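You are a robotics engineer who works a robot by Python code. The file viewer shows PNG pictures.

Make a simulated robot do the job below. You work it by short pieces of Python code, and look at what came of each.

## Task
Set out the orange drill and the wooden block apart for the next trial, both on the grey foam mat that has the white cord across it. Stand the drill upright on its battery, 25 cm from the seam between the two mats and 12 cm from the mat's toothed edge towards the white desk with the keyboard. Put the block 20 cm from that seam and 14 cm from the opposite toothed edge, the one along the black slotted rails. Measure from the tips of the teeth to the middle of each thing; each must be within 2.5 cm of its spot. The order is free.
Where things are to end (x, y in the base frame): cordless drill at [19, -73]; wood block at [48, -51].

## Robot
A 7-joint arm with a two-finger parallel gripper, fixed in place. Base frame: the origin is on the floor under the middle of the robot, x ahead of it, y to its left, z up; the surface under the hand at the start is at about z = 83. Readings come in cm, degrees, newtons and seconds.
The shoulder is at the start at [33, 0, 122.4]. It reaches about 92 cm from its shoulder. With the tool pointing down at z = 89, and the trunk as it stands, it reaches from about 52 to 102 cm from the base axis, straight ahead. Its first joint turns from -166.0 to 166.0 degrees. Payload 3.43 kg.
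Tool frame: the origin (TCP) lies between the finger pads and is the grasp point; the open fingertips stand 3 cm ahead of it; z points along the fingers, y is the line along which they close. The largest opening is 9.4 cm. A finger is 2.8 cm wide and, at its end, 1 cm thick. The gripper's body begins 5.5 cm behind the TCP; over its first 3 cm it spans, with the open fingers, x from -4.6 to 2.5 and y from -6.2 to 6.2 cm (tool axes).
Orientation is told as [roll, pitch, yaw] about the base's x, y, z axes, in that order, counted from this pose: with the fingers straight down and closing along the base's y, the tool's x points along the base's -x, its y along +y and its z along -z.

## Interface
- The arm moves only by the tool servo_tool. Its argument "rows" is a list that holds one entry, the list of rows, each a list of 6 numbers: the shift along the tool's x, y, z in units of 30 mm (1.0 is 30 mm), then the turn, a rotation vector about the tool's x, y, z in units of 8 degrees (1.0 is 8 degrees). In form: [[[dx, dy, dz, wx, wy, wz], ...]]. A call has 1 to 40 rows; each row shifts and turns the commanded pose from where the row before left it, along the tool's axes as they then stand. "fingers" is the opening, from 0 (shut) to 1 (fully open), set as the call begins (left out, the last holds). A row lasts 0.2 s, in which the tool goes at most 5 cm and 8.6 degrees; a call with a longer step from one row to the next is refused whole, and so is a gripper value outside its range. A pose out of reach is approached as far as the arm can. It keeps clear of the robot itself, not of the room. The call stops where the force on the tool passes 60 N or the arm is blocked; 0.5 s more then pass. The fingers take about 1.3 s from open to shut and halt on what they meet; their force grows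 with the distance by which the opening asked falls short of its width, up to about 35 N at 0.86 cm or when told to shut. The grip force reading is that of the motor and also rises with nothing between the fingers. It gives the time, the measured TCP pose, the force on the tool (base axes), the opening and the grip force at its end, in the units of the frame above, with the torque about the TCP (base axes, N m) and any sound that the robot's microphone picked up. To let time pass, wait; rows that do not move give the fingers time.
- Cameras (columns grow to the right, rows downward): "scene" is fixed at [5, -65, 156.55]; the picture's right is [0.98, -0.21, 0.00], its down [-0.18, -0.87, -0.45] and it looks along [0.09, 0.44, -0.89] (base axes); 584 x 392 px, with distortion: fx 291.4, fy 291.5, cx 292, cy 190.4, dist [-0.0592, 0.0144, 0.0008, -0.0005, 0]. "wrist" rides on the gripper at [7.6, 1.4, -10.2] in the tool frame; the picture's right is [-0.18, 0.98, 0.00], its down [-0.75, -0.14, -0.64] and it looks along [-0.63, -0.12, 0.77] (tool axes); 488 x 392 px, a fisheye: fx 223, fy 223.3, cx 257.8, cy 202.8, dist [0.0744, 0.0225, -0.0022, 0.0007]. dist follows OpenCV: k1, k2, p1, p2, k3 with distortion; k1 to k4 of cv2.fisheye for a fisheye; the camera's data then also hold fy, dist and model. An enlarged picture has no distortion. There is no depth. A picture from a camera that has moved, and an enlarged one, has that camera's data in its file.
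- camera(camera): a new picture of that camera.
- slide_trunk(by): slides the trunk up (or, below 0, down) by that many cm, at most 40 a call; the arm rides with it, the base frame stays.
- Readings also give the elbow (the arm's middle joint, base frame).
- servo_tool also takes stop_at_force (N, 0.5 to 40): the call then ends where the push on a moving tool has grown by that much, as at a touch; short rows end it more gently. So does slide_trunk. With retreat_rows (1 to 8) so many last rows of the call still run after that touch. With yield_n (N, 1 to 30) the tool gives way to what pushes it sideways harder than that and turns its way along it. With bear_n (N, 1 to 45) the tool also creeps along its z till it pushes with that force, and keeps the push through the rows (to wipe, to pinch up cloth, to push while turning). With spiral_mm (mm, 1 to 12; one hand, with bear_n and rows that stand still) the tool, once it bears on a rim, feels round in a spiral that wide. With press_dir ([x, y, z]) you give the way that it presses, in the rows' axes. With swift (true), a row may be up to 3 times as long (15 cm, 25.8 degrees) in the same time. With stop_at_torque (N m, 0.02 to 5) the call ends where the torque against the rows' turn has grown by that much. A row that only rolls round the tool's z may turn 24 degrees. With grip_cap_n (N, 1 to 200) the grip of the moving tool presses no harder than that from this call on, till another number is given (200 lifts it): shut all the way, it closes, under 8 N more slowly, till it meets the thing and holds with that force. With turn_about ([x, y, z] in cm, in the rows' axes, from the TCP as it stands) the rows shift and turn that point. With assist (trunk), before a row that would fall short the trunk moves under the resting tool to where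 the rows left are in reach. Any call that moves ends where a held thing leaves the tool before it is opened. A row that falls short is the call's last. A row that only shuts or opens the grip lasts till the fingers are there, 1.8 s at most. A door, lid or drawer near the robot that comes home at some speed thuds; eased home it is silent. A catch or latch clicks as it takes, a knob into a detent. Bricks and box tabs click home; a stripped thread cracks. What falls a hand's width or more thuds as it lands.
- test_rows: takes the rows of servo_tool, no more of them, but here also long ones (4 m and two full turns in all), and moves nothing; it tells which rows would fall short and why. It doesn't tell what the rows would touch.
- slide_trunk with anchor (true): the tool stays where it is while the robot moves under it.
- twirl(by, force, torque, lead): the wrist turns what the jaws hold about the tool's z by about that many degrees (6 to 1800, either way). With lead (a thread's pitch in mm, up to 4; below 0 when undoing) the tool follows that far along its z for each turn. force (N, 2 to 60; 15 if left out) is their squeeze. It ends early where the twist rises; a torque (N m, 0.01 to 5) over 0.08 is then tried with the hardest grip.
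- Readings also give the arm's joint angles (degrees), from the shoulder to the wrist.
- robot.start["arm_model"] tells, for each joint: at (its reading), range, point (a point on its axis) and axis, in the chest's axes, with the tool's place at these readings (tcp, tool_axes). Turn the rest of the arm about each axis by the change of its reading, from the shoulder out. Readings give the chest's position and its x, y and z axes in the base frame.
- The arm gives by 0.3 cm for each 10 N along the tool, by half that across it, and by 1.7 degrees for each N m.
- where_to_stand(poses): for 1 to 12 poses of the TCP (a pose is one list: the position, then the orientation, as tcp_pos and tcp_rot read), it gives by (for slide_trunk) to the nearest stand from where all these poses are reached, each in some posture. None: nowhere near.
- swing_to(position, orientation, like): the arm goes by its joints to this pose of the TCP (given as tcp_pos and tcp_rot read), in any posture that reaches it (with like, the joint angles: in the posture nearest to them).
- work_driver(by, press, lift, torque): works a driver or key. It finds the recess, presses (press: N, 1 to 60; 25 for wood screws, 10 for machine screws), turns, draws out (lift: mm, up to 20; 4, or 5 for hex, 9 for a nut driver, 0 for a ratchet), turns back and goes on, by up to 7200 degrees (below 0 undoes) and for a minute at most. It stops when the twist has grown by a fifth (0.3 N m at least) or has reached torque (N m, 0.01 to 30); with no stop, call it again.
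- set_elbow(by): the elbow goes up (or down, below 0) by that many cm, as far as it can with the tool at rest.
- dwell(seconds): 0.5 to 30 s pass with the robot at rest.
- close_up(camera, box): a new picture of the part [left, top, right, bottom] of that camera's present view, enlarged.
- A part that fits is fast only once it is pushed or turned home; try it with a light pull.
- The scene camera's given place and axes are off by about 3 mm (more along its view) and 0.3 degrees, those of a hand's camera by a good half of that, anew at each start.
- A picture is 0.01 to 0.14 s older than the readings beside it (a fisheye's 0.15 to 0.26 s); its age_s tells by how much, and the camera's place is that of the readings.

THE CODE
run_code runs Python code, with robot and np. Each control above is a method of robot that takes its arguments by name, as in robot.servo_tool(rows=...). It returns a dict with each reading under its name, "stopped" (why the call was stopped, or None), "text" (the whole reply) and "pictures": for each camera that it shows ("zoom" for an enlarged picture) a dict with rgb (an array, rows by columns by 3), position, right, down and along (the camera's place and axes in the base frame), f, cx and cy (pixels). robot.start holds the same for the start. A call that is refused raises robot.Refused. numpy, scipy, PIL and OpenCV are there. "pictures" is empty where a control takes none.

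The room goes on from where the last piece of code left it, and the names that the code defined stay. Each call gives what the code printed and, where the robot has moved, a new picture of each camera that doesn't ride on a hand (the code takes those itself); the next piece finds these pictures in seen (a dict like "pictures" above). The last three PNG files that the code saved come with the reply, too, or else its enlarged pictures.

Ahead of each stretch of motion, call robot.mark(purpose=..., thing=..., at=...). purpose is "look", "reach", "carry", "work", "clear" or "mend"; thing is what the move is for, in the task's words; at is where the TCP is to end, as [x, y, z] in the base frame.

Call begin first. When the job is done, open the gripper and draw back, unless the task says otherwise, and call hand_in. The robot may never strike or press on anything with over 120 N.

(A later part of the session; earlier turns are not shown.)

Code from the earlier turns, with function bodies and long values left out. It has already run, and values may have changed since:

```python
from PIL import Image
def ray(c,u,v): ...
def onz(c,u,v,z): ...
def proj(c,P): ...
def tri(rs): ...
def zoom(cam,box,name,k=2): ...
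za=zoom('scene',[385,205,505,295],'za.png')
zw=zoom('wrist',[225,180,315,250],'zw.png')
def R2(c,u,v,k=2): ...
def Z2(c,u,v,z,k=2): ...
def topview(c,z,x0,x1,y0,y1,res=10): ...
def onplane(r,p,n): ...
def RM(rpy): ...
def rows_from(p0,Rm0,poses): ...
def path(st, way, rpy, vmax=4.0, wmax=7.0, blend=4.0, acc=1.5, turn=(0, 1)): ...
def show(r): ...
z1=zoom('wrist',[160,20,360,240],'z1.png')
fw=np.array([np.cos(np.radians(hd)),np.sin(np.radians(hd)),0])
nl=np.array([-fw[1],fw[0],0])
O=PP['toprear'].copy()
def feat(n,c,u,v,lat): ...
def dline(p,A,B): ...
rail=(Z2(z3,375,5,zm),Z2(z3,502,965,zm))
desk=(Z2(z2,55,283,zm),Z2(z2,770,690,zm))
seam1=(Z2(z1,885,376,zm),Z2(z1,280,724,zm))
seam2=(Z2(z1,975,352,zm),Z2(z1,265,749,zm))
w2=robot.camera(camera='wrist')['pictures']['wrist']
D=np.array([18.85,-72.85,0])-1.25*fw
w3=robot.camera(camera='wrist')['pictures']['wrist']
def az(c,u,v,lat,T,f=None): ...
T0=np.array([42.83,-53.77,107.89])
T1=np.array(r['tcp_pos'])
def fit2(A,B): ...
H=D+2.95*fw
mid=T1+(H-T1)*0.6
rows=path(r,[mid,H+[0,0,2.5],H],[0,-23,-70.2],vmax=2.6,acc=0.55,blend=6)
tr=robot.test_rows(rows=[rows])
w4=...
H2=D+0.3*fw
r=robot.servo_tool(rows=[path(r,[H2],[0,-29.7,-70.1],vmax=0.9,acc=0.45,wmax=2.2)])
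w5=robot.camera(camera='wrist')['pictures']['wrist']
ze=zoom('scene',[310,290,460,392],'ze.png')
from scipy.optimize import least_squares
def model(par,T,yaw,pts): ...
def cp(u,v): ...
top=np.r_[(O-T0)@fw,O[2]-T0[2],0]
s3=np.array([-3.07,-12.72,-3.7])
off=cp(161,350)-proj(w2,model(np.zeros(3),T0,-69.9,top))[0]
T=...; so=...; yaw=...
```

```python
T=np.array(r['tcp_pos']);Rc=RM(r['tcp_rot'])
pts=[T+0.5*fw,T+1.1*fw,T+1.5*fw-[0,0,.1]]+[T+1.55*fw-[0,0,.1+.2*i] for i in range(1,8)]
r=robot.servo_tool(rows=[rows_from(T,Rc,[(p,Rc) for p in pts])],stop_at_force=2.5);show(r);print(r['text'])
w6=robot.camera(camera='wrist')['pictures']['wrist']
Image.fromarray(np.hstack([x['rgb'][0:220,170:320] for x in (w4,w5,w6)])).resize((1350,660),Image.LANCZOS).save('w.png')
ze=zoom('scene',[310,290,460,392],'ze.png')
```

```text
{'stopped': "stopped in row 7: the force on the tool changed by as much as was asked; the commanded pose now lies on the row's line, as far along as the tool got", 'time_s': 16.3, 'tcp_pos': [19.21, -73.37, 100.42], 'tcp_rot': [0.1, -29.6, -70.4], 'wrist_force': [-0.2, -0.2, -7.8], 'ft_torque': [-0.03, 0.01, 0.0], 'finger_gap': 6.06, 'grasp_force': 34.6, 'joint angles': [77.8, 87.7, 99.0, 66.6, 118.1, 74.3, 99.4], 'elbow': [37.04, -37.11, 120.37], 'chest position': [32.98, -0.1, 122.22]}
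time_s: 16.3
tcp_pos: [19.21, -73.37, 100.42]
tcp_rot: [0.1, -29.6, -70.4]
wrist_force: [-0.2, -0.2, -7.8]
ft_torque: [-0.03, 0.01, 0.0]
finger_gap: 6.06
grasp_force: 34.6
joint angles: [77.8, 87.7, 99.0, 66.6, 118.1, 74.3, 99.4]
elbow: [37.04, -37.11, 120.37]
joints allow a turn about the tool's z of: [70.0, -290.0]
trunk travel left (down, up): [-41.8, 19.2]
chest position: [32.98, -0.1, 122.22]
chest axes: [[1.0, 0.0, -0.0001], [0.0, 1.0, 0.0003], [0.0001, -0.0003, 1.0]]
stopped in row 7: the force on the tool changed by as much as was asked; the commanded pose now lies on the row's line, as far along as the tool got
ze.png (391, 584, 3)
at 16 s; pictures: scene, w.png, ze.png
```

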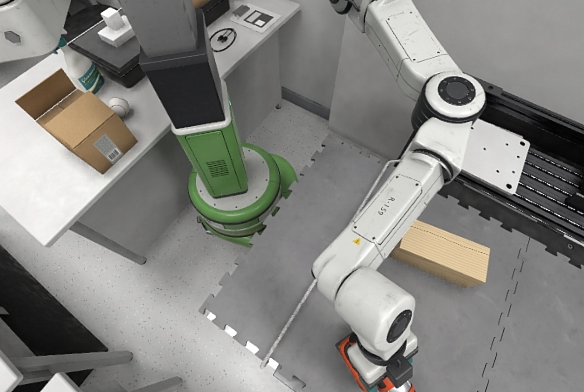

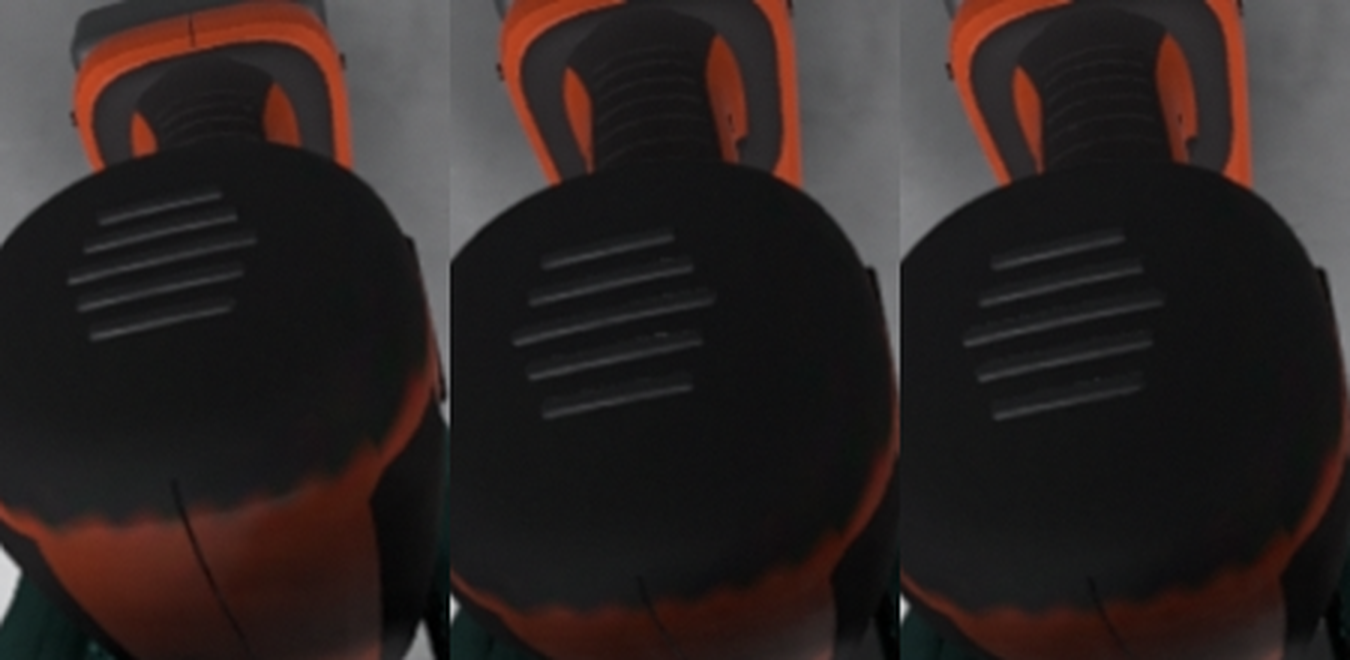

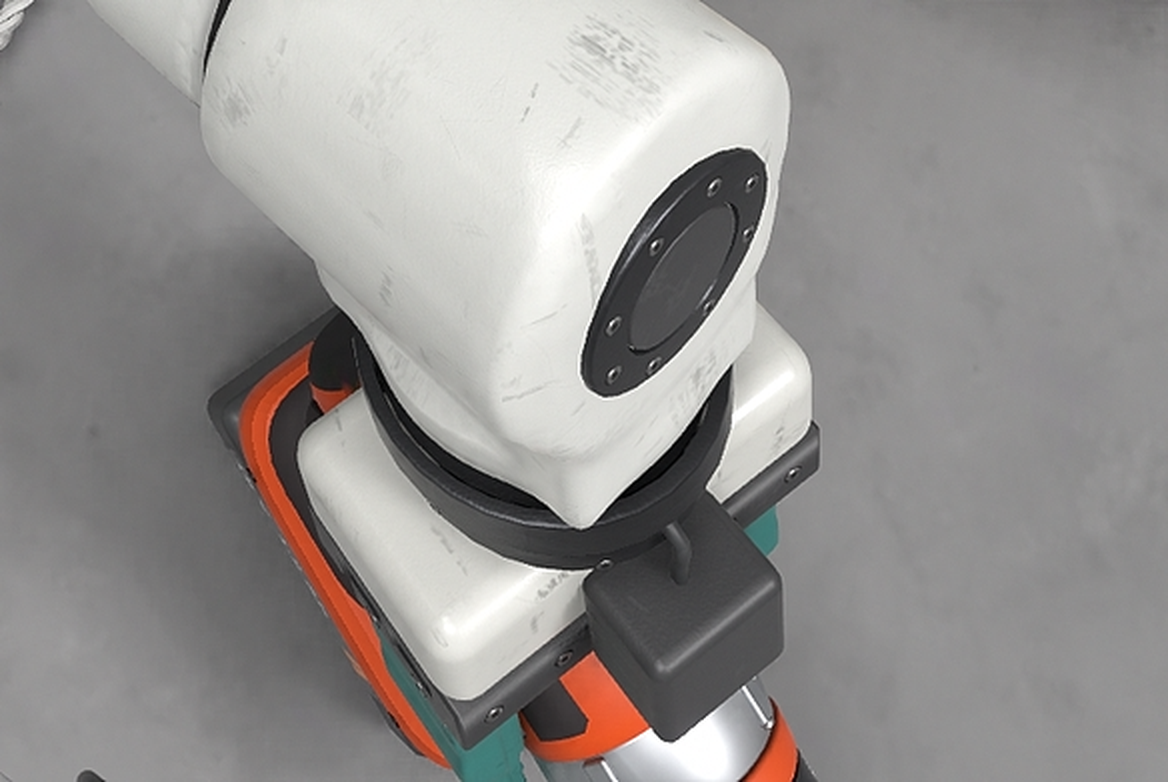

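```python
T=np.array(r['tcp_pos']);Rc=RM(r['tcp_rot'])
pts=[]
for k in (0.15,0.4,0.65,0.87,1.0):
    th=np.radians(6.6*k);Q=np.array([[np.cos(th),-np.sin(th)],[np.sin(th),np.cos(th)]]);e=np.array([5.55,-17.6]);d=e-Q@e
    pts.append(T+d[0]*fw+[0,0,d[1]-0.12-0.1*k])
print(np.array(pts))
r=robot.servo_tool(rows=[rows_from(T,Rc,[(p,Rc) for p in pts])],stop_at_force=14);show(r)
w7=robot.camera(camera='wrist')['pictures']['wrist']
Image.fromarray(np.hstack([x['rgb'][0:220,170:320] for x in (w7,w4,w6)])).resize((1350,660),Image.LANCZOS).save('w.png')
ze=zoom('scene',[310,290,460,392],'ze.png')
```

```text
[[ 19.11 -73.08 100.19]
 [ 18.94 -72.61  99.99]
 [ 18.77 -72.15  99.77]
 [ 18.62 -71.74  99.57]
 [ 18.54 -71.5   99.45]]
{'stopped': None, 'time_s': 17.7, 'tcp_pos': [18.6, -71.38, 99.59], 'tcp_rot': [0.1, -29.8, -70.3], 'wrist_force': [-0.3, 0.1, 2.3], 'ft_torque': [-0.06, -0.13, 0.12], 'finger_gap': 6.06, 'grasp_force': 35.0, 'joint angles': [75.9, 87.4, 99.6, 72.7, 119.9, 75.8, 95.0], 'elbow': [38.3, -36.76, 120.2], 'chest position': [32.98, -0.06, 122.25]}
ze.png (391, 584, 3)
at 18 s; pictures: scene, w.png, ze.png
```

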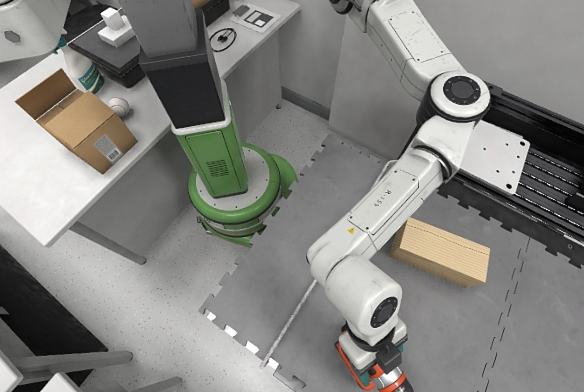

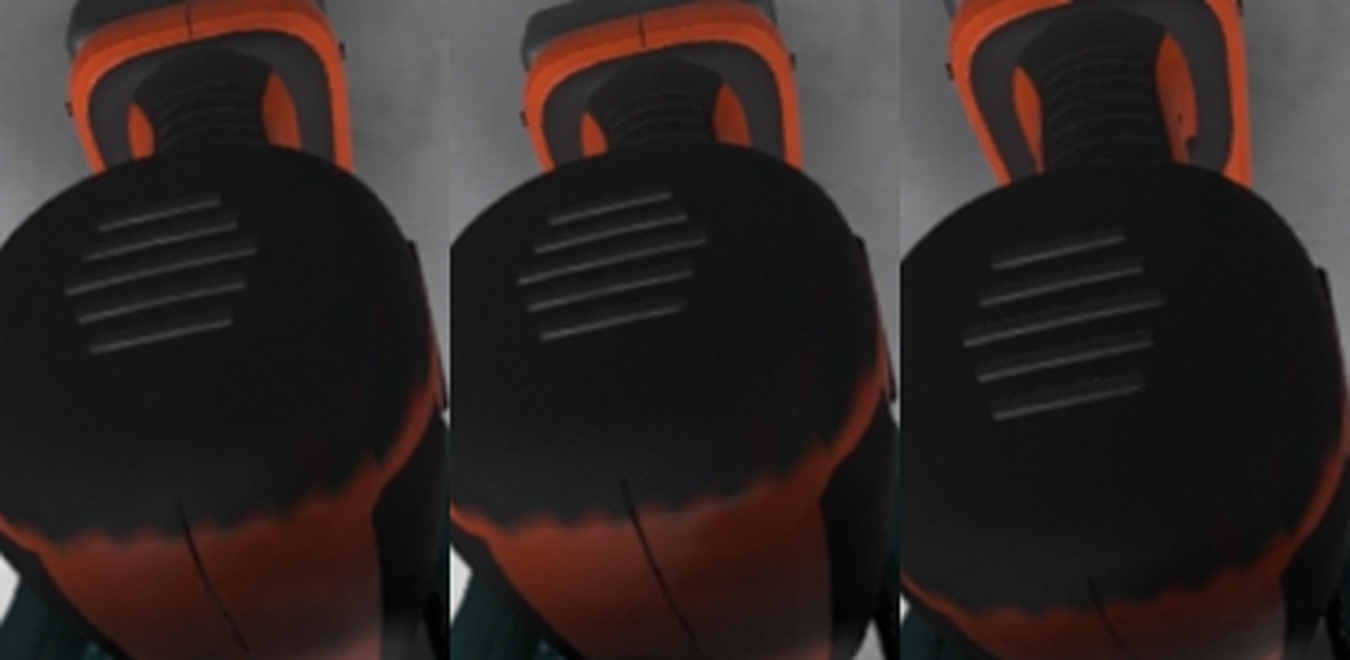

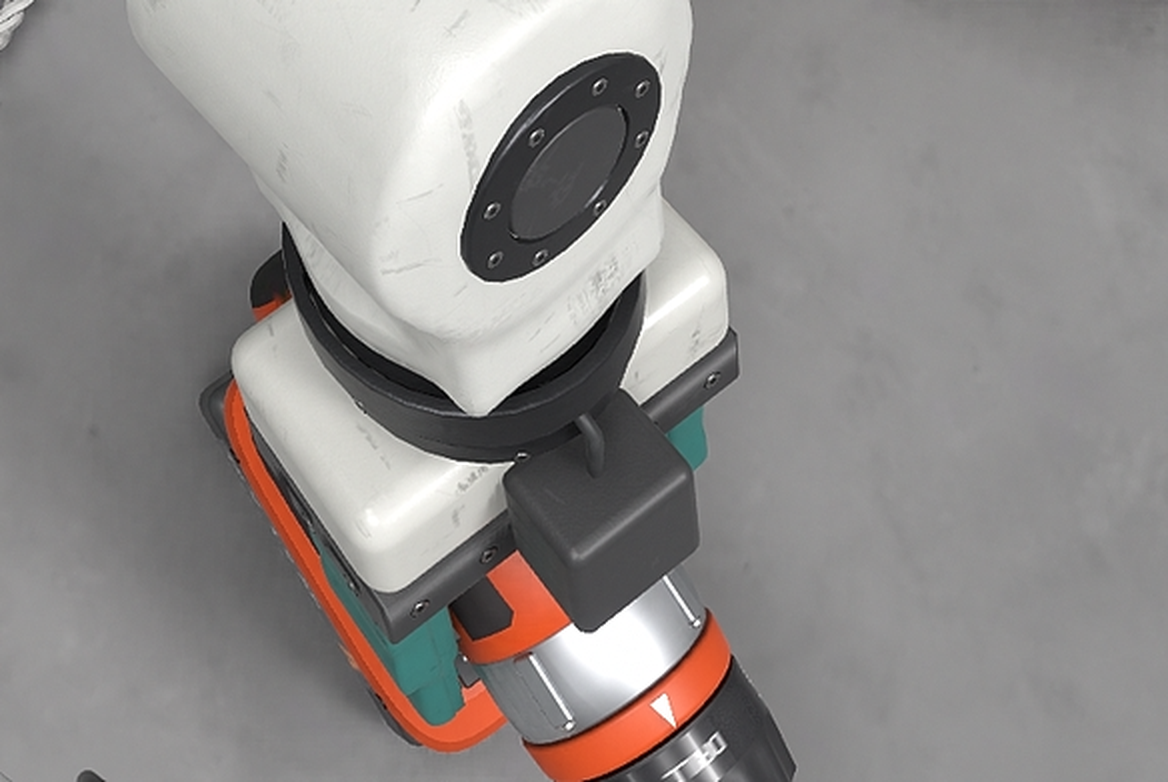

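```python
zt=91.05
C=np.array([Z2(za,*p,zt) for p in [(180,360),(936,667),(973,375),(249,97)]]);Bc=C.mean(0);print(C,Bc)
T=np.array(r['tcp_pos']);up=T-4.0*fw+[0,0,10.5]
robot.mark(purpose='clear',thing='orange drill',at=(T-3*fw+[0,0,8]).round(1).tolist())
r=robot.servo_tool(rows=[[[0]*6]],fingers=1.0);show(r)
assert r['finger_gap']>9
rows=path(r,[up,[36,-58,108],[Bc[0],Bc[1],102],[Bc[0],Bc[1],97]],[0,0,-35.9],vmax=3.6,acc=1.0,blend=4,turn=(0.2,0.88))
tr=robot.test_rows(rows=[rows]);print(len(rows),tr['text'])
assert 'every row' in tr['text']
r=robot.servo_tool(rows=[path(r,[T-3.4*fw+[0,0,9]],r['tcp_rot'],vmax=3.2,acc=1.4)]);show(r)
robot.mark(purpose='reach',thing='wooden block',at=[round(Bc[0],1),round(Bc[1],1),87.5])
r=robot.servo_tool(rows=[path(r,[[Bc[0]-1,Bc[1],108],[Bc[0],Bc[1],97]],[0,0,-35.9],vmax=4,acc=1.3,blend=9,turn=(0.0,0.9))]);show(r)
w8=robot.camera(camera='wrist')['pictures']['wrist']
Image.fromarray(w8['rgb']).resize((976,784),Image.LANCZOS).save('w.png')
z8=zoom('wrist',[140,20,380,260],'z8.png')
ze=zoom('scene',[310,290,460,392],'ze.png')
```

```text
[[ 33.24 -52.01  91.05]
 [ 49.36 -63.67  91.05]
 [ 54.26 -56.85  91.05]
 [ 38.05 -45.13  91.05]] [ 43.73 -54.42  91.05]
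{'stopped': None, 'time_s': 19.5, 'tcp_pos': [18.61, -71.41, 99.56], 'tcp_rot': [0.1, -29.8, -70.3], 'wrist_force': [-0.6, 0.1, -0.1], 'ft_torque': [0.0, 0.03, 0.03], 'finger_gap': 9.35, 'grasp_force': 0.1, 'joint angles': [75.9, 87.4, 99.7, 72.6, 119.8, 75.7, 95.1], 'elbow': [38.3, -36.76, 120.2], 'chest position': [32.98, -0.08, 122.23]}
16 every row is in reach
{'stopped': None, 'time_s': 21.0, 'tcp_pos': [17.36, -68.48, 108.47], 'tcp_rot': [0.1, -29.8, -70.3], 'wrist_force': [-0.2, -0.3, -0.6], 'ft_torque': [0.01, 0.01, -0.02], 'finger_gap': 9.35, 'grasp_force': 0.0, 'joint angles': [73.5, 95.0, 95.0, 82.2, 114.3, 84.0, 92.3], 'elbow': [39.79, -36.52, 125.37], 'chest position': [32.98, -0.08, 122.23]}
{'stopped': None, 'time_s': 24.0, 'tcp_pos': [43.8, -54.32, 97.24], 'tcp_rot': [0.2, 0.1, -35.9], 'wrist_force': [0.1, 0.3, -0.3], 'ft_torque': [0.01, -0.01, -0.02], 'finger_gap': 9.35, 'grasp_force': 0.1, 'joint angles': [35.5, 83.8, 90.6, 101.7, 96.1, 90.9, 78.8], 'elbow': [60.94, -24.73, 117.58], 'chest position': [33.04, -0.02, 121.69]}
z8.png (488, 488, 3)
ze.png (391, 584, 3)
at 24 s; pictures: scene, w.png, z8.png, ze.png
```

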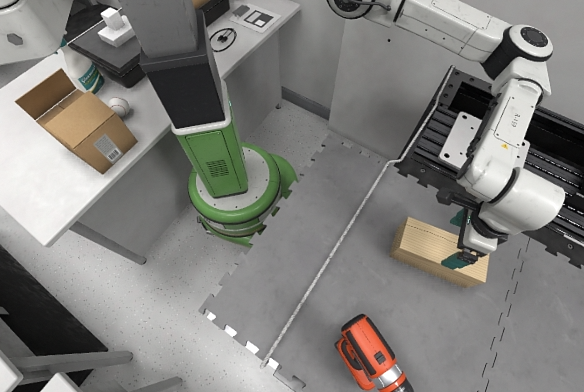

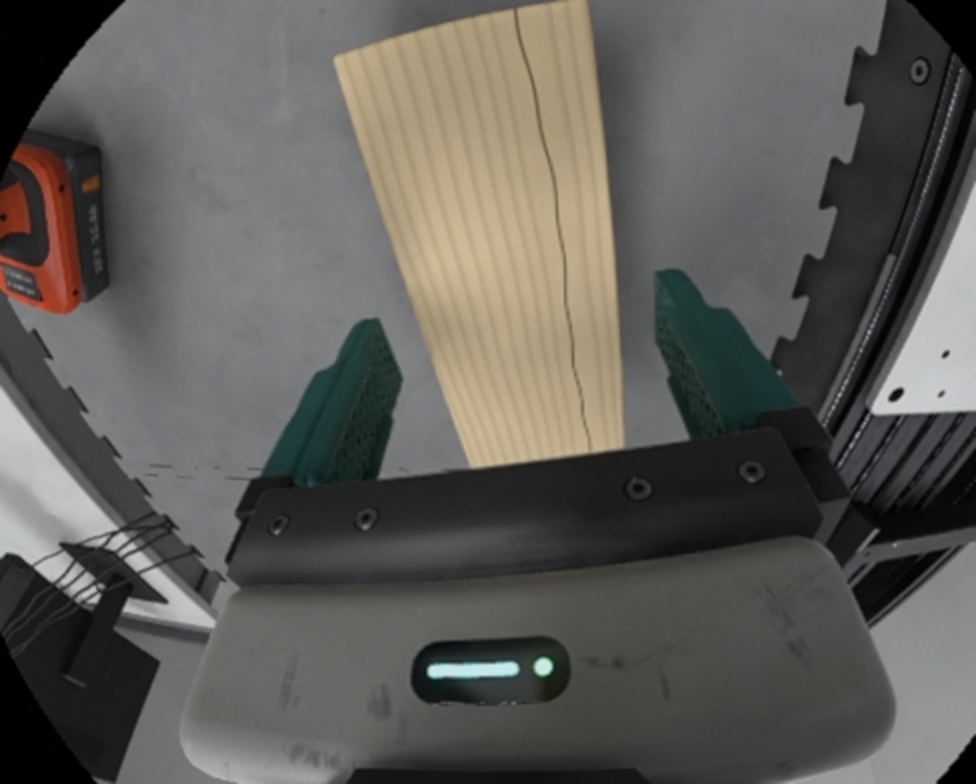

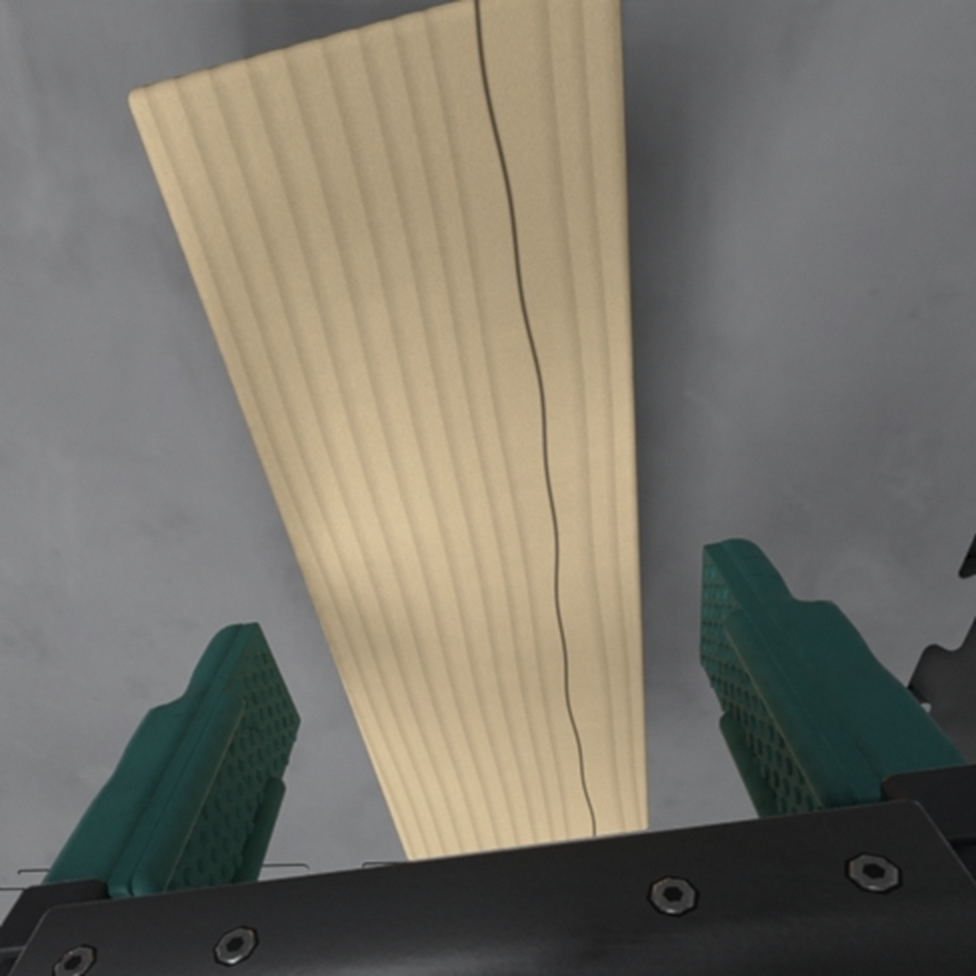

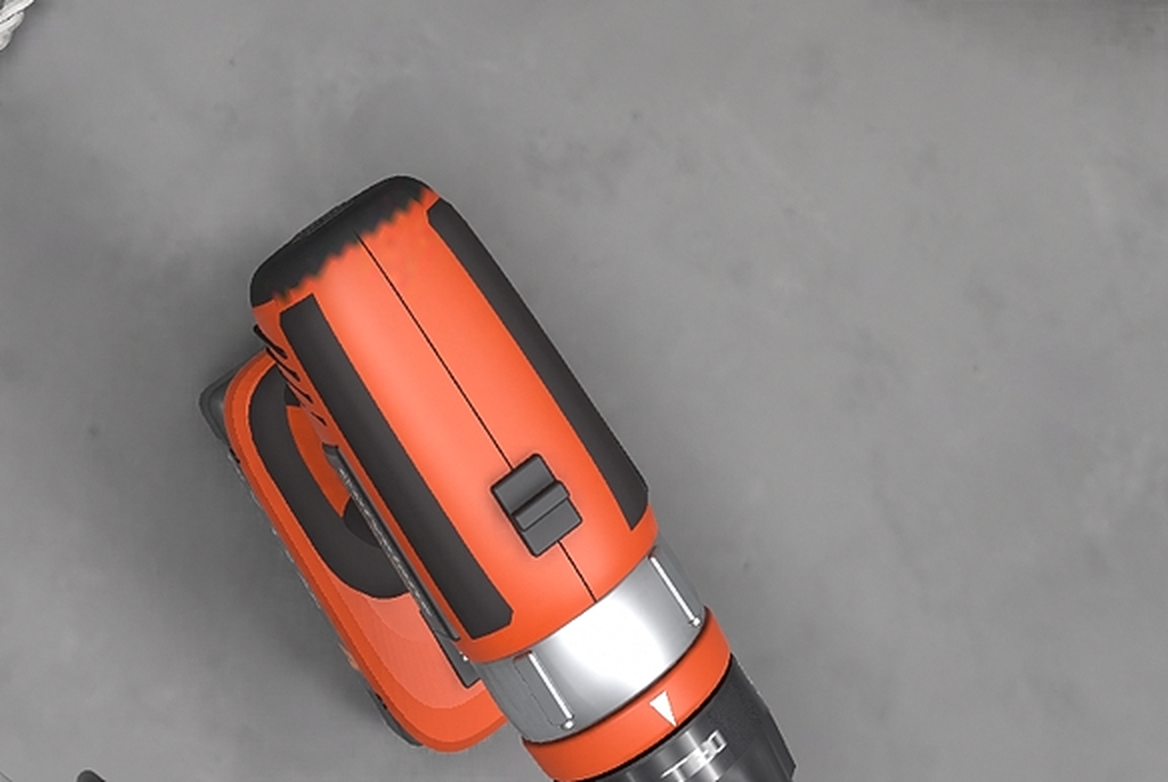

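```python
a1=Z2(ze,358,235,101.95);a2=Z2(ze,595,600,102.05);a3=Z2(ze,674,725,102.0);f2=(a3-a1)/np.linalg.norm(a3-a1)
print(a1,a2,a3,'bbox mid',a1+8.95*f2,'battery mid',a1+7.75*f2)
T=np.array(r['tcp_pos']);Rc=RM(r['tcp_rot'])
bl=np.array([np.cos(np.radians(-35.9)),np.sin(np.radians(-35.9)),0]);bn=np.array([-bl[1],bl[0],0])
for zz in (90.7,91.0):
  for n,u,v in [('L0',128,95),('L1',290,545),('L2',408,857),('R0',620,3),('R1',638,545),('R2',648,825),('end',440,8)]:
    P=Z2(z8,u,v,zz);print(zz,n,round((P-T)@bl,2),round((P-T)@bn,2))
for n,u,v in [('fL1',258,623),('fL2',300,718),('fR1',703,545),('fR2',700,660)]:
    print(n,Rc.T@(onplane(R2(z8,u,v),T+3*Rc[:,2],Rc[:,2])-T))
print(tri([R2(za,180,360),R2(z8,128,92)]),tri([R2(zw,429,584),R2(z8,128,92),R2(z1,154,184)]))
```

```text
[ 16.33 -65.01 101.95] [ 19.21 -73.16 102.05] [ 20.08 -75.71 102.  ] bbox mid [ 19.29 -73.45 101.99] battery mid [ 18.89 -72.32 101.98]
90.7 L0 -10.06 -4.29
90.7 L1 -1.85 -4.41
90.7 L2 9.82 -4.37
90.7 R0 -9.57 4.21
90.7 R1 -0.22 4.13
90.7 R2 9.82 4.08
90.7 end -10.06 1.28
91.0 L0 -10.02 -4.19
91.0 L1 -1.95 -4.3
91.0 L2 9.5 -4.27
91.0 R0 -9.54 4.16
91.0 R1 -0.35 4.09
91.0 R2 9.51 4.03
91.0 end -10.02 1.28
fL1 [ 1.59 -4.47  3.  ]
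fL2 [-0.96 -4.47  3.  ]
fR1 [1.57 4.8  3.  ]
fR2 [-1.1   4.79  3.  ]
(array([ 33.24, -51.9 ,  90.94]), [0.1, 0.1]) (array([ 33.09, -51.93,  90.64]), [0.05, 0.05, 0.1])
at 24 s; pictures: none, as the robot has not moved
```

```python
Gb=T-0.27*bn-0.05*bl;Gb[2]=88.3
robot.mark(purpose='reach',thing='wooden block',at=Gb.round(1).tolist())
r=robot.servo_tool(rows=[path(r,[[Gb[0],Gb[1],95.6],Gb],[0,0,-36.0],vmax=1.5,acc=1.0,blend=0.8)],fingers=1.0,stop_at_force=6);show(r)
if r['stopped'] is None:
    r=robot.servo_tool(rows=[[[0]*6]],fingers=0.0);show(r)
w9=robot.camera(camera='wrist')['pictures']['wrist']
Image.fromarray(w9['rgb']).resize((976,784),Image.LANCZOS).save('w.png')
zf=zoom('scene',[385,205,505,295],'zf.png')
```

```text
{'stopped': None, 'time_s': 28.1, 'tcp_pos': [43.48, -54.35, 88.08], 'tcp_rot': [0.2, 0.0, -35.9], 'wrist_force': [-0.3, -0.6, -1.0], 'ft_torque': [-0.02, -0.04, 0.03], 'finger_gap': 9.35, 'grasp_force': 0.1, 'joint angles': [36.6, 77.4, 98.2, 97.5, 103.6, 84.0, 80.2], 'elbow': [59.69, -24.38, 113.34], 'chest position': [33.04, -0.02, 121.69]}
{'stopped': None, 'time_s': 29.3, 'tcp_pos': [43.5, -54.48, 88.12], 'tcp_rot': [0.0, -0.1, -36.1], 'wrist_force': [1.5, -1.5, 0.0], 'ft_torque': [0.13, -0.12, -0.05], 'finger_gap': 8.93, 'grasp_force': 34.8, 'joint angles': [36.3, 77.3, 98.3, 98.0, 104.0, 83.8, 80.1], 'elbow': [59.8, -24.46, 113.18], 'chest position': [33.05, -0.02, 121.69]}
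zf.png (391, 584, 3)
at 29 s; pictures: scene, w.png, zf.png
```

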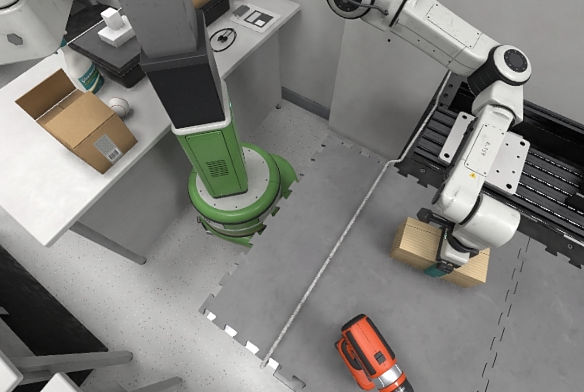

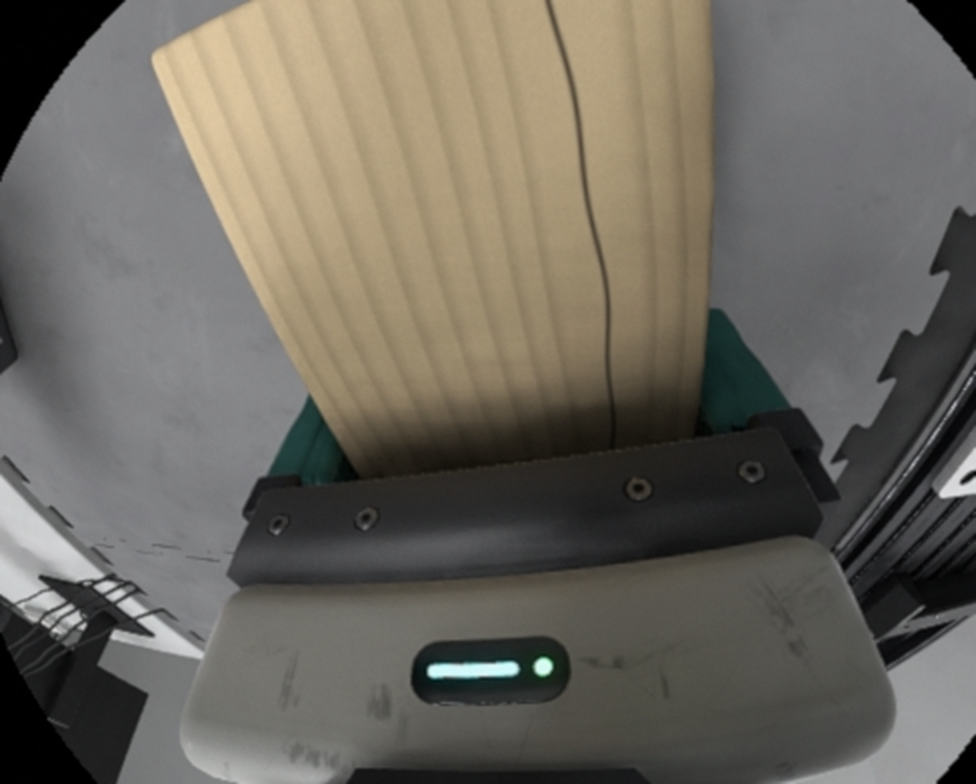

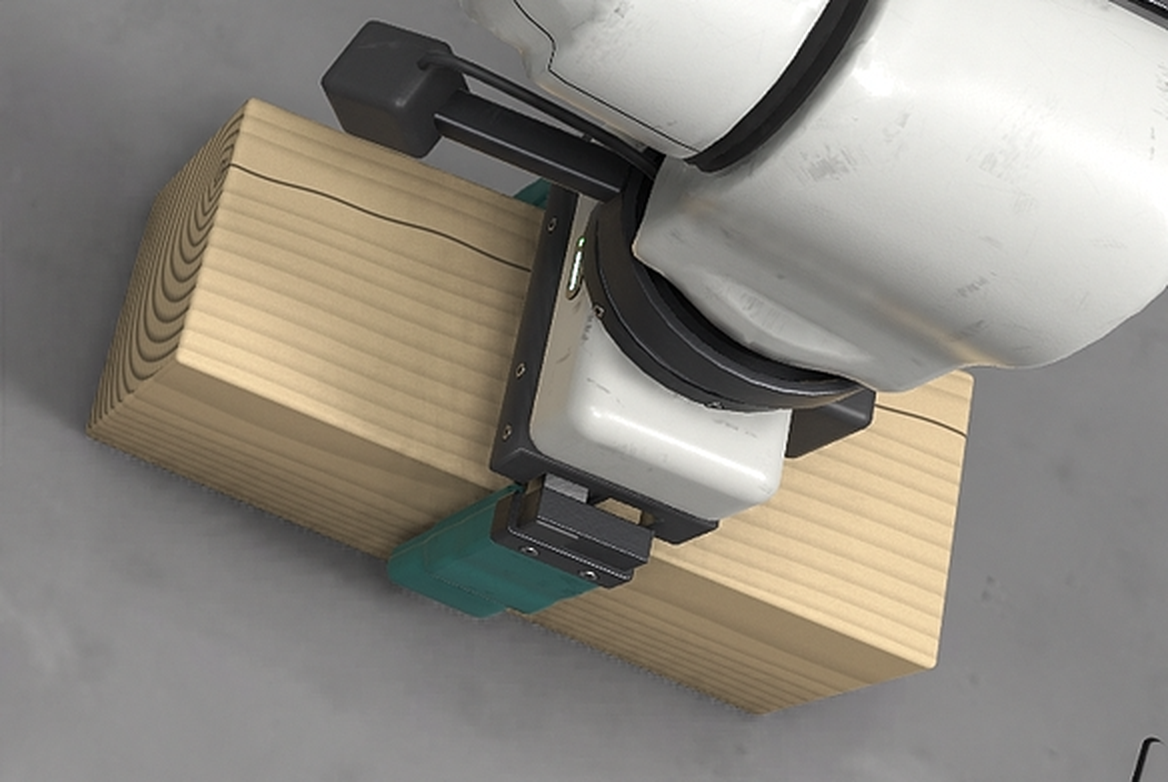

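```python
T=np.array(r['tcp_pos']);E=np.array([48.1,-50.85,T[2]])
robot.mark(purpose='carry',thing='wooden block',at=E.round(1).tolist())
r=robot.servo_tool(rows=[path(r,[T+[0,0,2.6],E+[0,0,2.6],E+[0,0,0.7]],[0,0,-36.1],vmax=1.5,acc=0.6,blend=1.5)]);show(r)
if r['stopped'] is None:
    r=robot.servo_tool(rows=[path(r,[E-[0,0,0.3]],[0,0,-36.1],vmax=0.25,acc=0.5)],stop_at_force=max(3,min(8,abs(r['wrist_force'][2]))));show(r)
w9=robot.camera(camera='wrist')['pictures']['wrist']
Image.fromarray(w9['rgb']).resize((976,784),Image.LANCZOS).save('w.png')
zf=zoom('scene',[385,190,515,290],'zf.png')
```

```text
{'stopped': None, 'time_s': 31.4, 'tcp_pos': [48.14, -50.78, 89.0], 'tcp_rot': [0.0, -0.1, -36.1], 'wrist_force': [0.2, -0.2, -6.9], 'ft_torque': [0.02, 0.0, 0.0], 'finger_gap': 8.95, 'grasp_force': 35.0, 'joint angles': [27.6, 77.8, 98.7, 104.3, 104.1, 84.8, 82.6], 'elbow': [63.04, -19.93, 113.54], 'chest position': [33.05, -0.04, 121.67]}
{'stopped': "stopped in row 5: the force on the tool changed by as much as was asked; the commanded pose now lies on the row's line, as far along as the tool got", 'time_s': 33.1, 'tcp_pos': [48.06, -50.82, 88.1], 'tcp_rot': [0.0, -0.1, -36.1], 'wrist_force': [-0.8, -0.7, -5.9], 'ft_torque': [-0.04, -0.06, -0.03], 'finger_gap': 8.95, 'grasp_force': 35.0, 'joint angles': [27.9, 77.2, 99.4, 103.6, 104.8, 84.0, 82.7], 'elbow': [63.2, -20.07, 112.77], 'chest position': [33.05, -0.03, 121.67]}
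zf.png (391, 584, 3)
at 33 s; pictures: scene, w.png, zf.png
```

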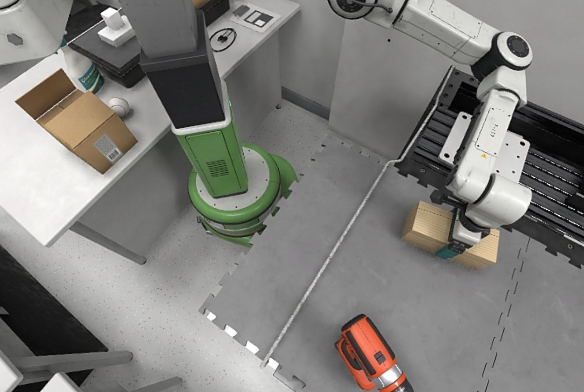

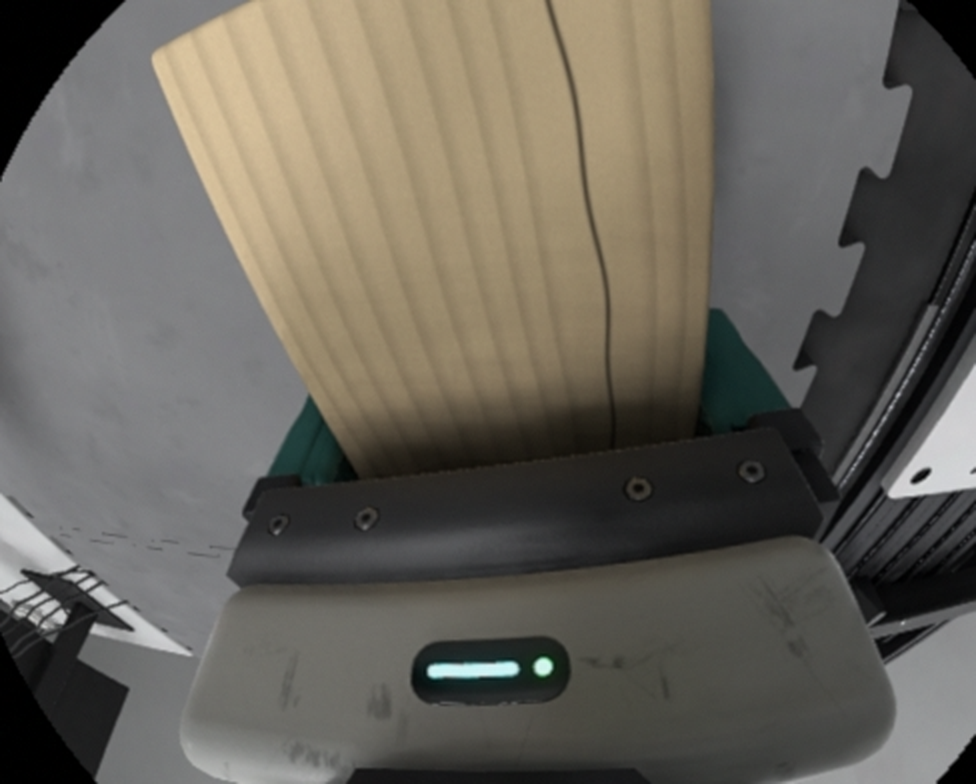

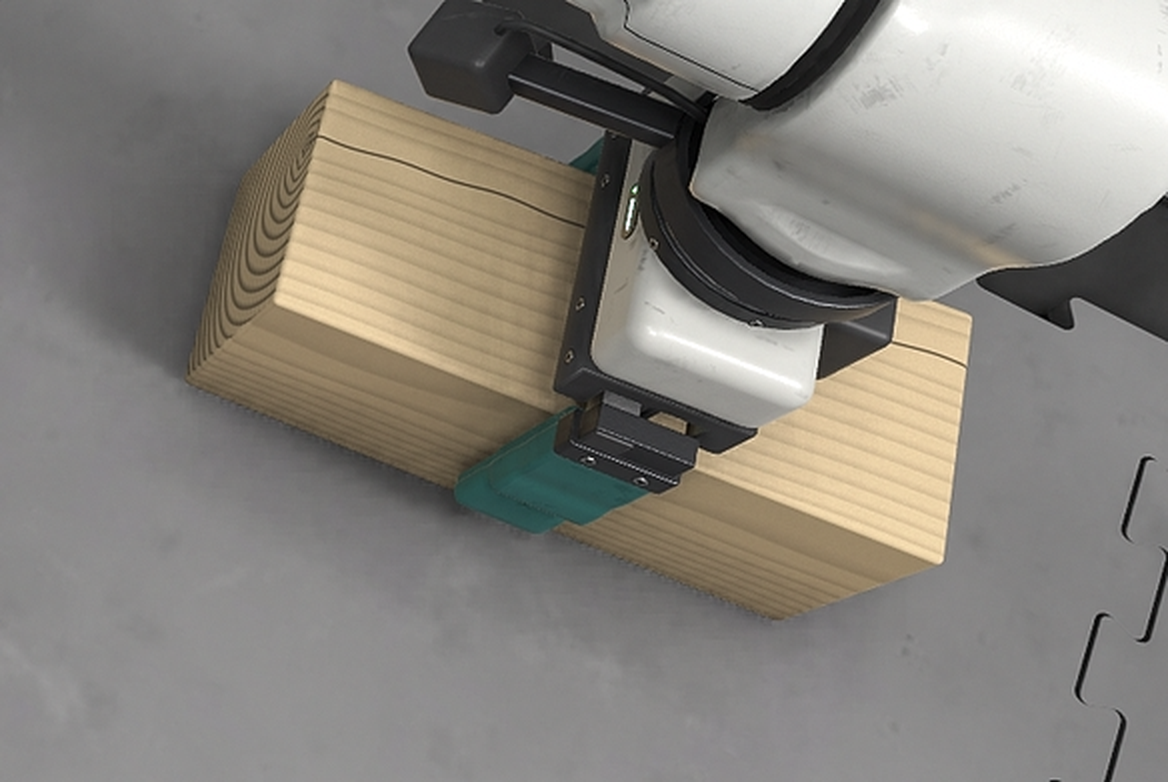

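```python
T=np.array(r['tcp_pos']);U=T+[0,0,19]
robot.mark(purpose='clear',thing='wooden block',at=U.round(1).tolist())
r=robot.servo_tool(rows=[[[0]*6]],fingers=1.0);show(r)
assert r['finger_gap']>9.25 and r['grasp_force']<3
r=robot.servo_tool(rows=[path(r,[U],r['tcp_rot'],vmax=3.5,acc=0.8)]);show(r)
wA=robot.camera(camera='wrist')['pictures']['wrist']
Image.fromarray(wA['rgb']).resize((976,784),Image.LANCZOS).save('w.png')
zf=zoom('scene',[385,190,515,290],'zf.png')
ze=zoom('scene',[310,290,460,392],'ze.png')
```

```text
{'stopped': None, 'time_s': 34.0, 'tcp_pos': [48.03, -50.77, 88.07], 'tcp_rot': [0.0, -0.2, -36.1], 'wrist_force': [0.2, -0.5, -1.1], 'ft_torque': [-0.01, 0.05, 0.02], 'finger_gap': 9.39, 'grasp_force': 0.1, 'joint angles': [27.9, 77.2, 99.5, 103.7, 104.9, 84.0, 82.5], 'elbow': [63.01, -20.17, 113.06], 'chest position': [33.04, -0.02, 121.68]}
{'stopped': None, 'time_s': 36.8, 'tcp_pos': [48.2, -50.84, 107.17], 'tcp_rot': [0.0, -0.1, -36.1], 'wrist_force': [0.0, -0.5, 0.5], 'ft_torque': [-0.03, 0.0, 0.0], 'finger_gap': 9.39, 'grasp_force': 0.0, 'joint angles': [27.7, 92.5, 82.7, 106.9, 85.6, 96.3, 81.0], 'elbow': [64.18, -20.64, 123.78], 'chest position': [32.96, 0.04, 121.67]}
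zf.png (391, 584, 3)
ze.png (391, 584, 3)
at 37 s; pictures: scene, w.png, zf.png, ze.png
```

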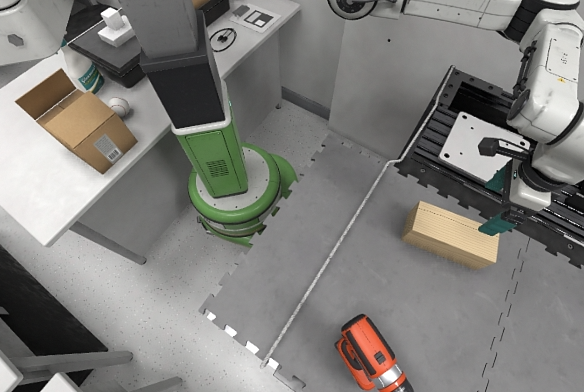

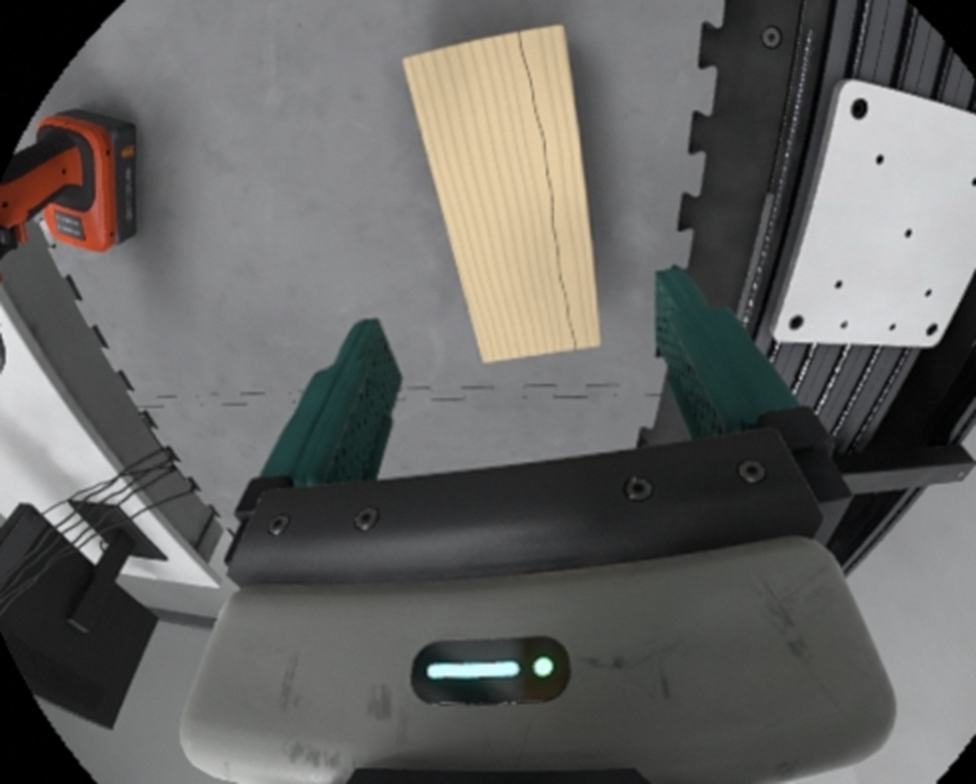

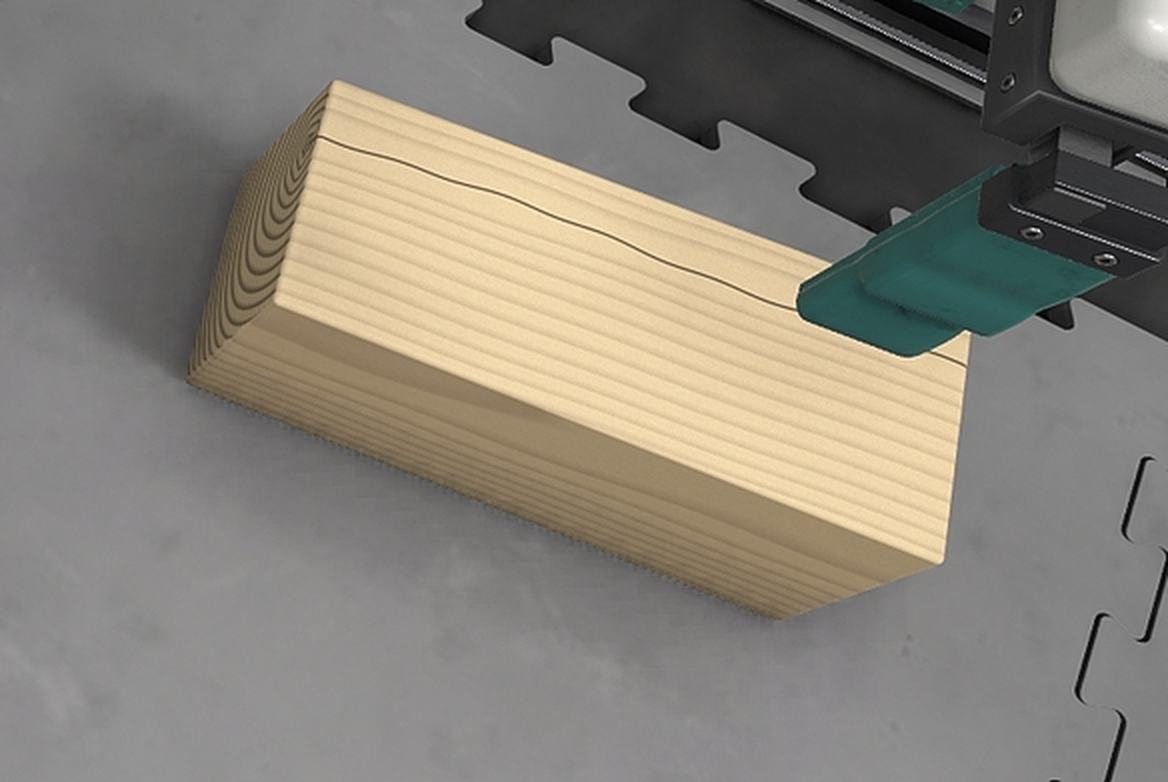

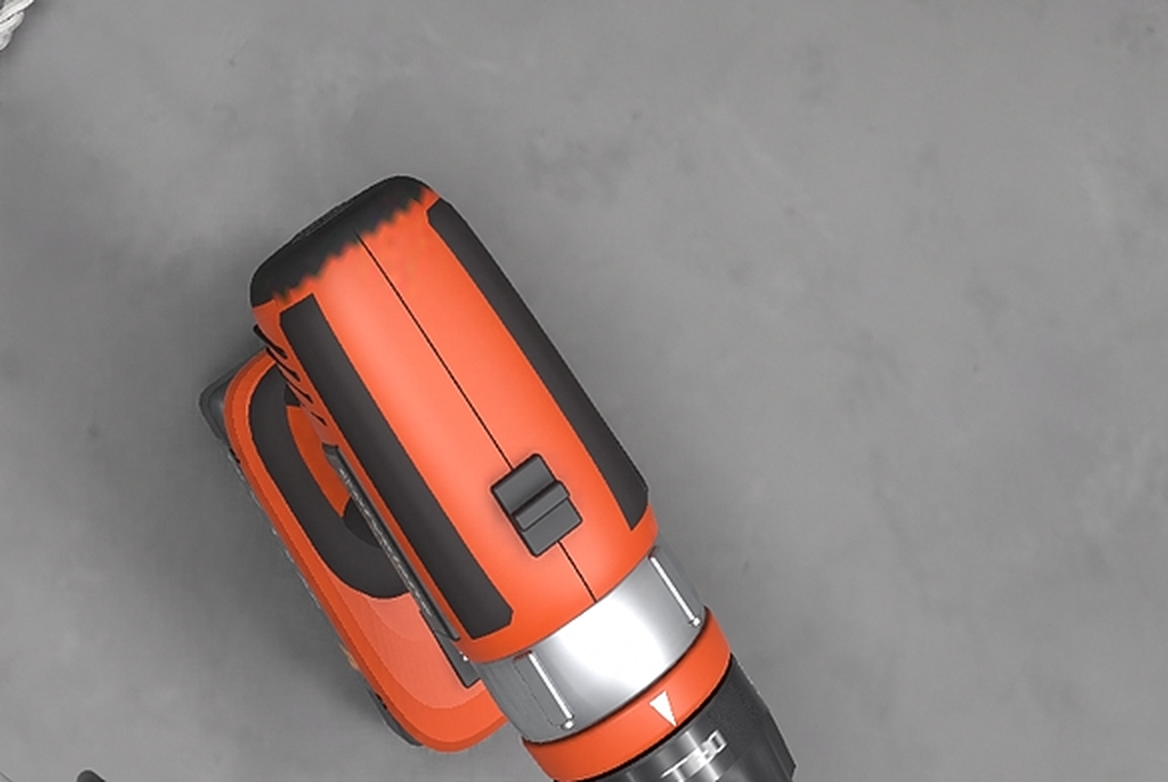

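```python
b1=np.mean([Z2(wA,*p,90.9) for p in [(403,59),(563,24),(601,346),(483,363)]],0)
b2=np.mean([Z2(zf,*p,91.05) for p in [(333,79),(943,564)]],0)
for n,p in [('block wrist',b1),('block scene',b2),('drill outline',a1+8.95*f2),('drill battery',a1+7.75*f2)]:
    print(n,p[:2],'rail',dline(p,*rail),'desk',dline(p,*desk),'seam',(dline(p,*seam1)+dline(p,*seam2))/2)
```

```text
block wrist [ 48.14 -50.84] rail 14.48 desk 48.31 seam 19.925
block scene [ 48.31 -50.93] rail 14.42 desk 48.38 seam 19.740000000000002
drill outline [ 19.29 -73.45] rail 50.89 desk 11.86 seam 24.03
drill battery [ 18.89 -72.32] rail 50.38 desk 12.36 seam 25.115000000000002
at 37 s; pictures: none, as the robot has not moved
```

Request:
hand_in()

```text
Handed in.
```

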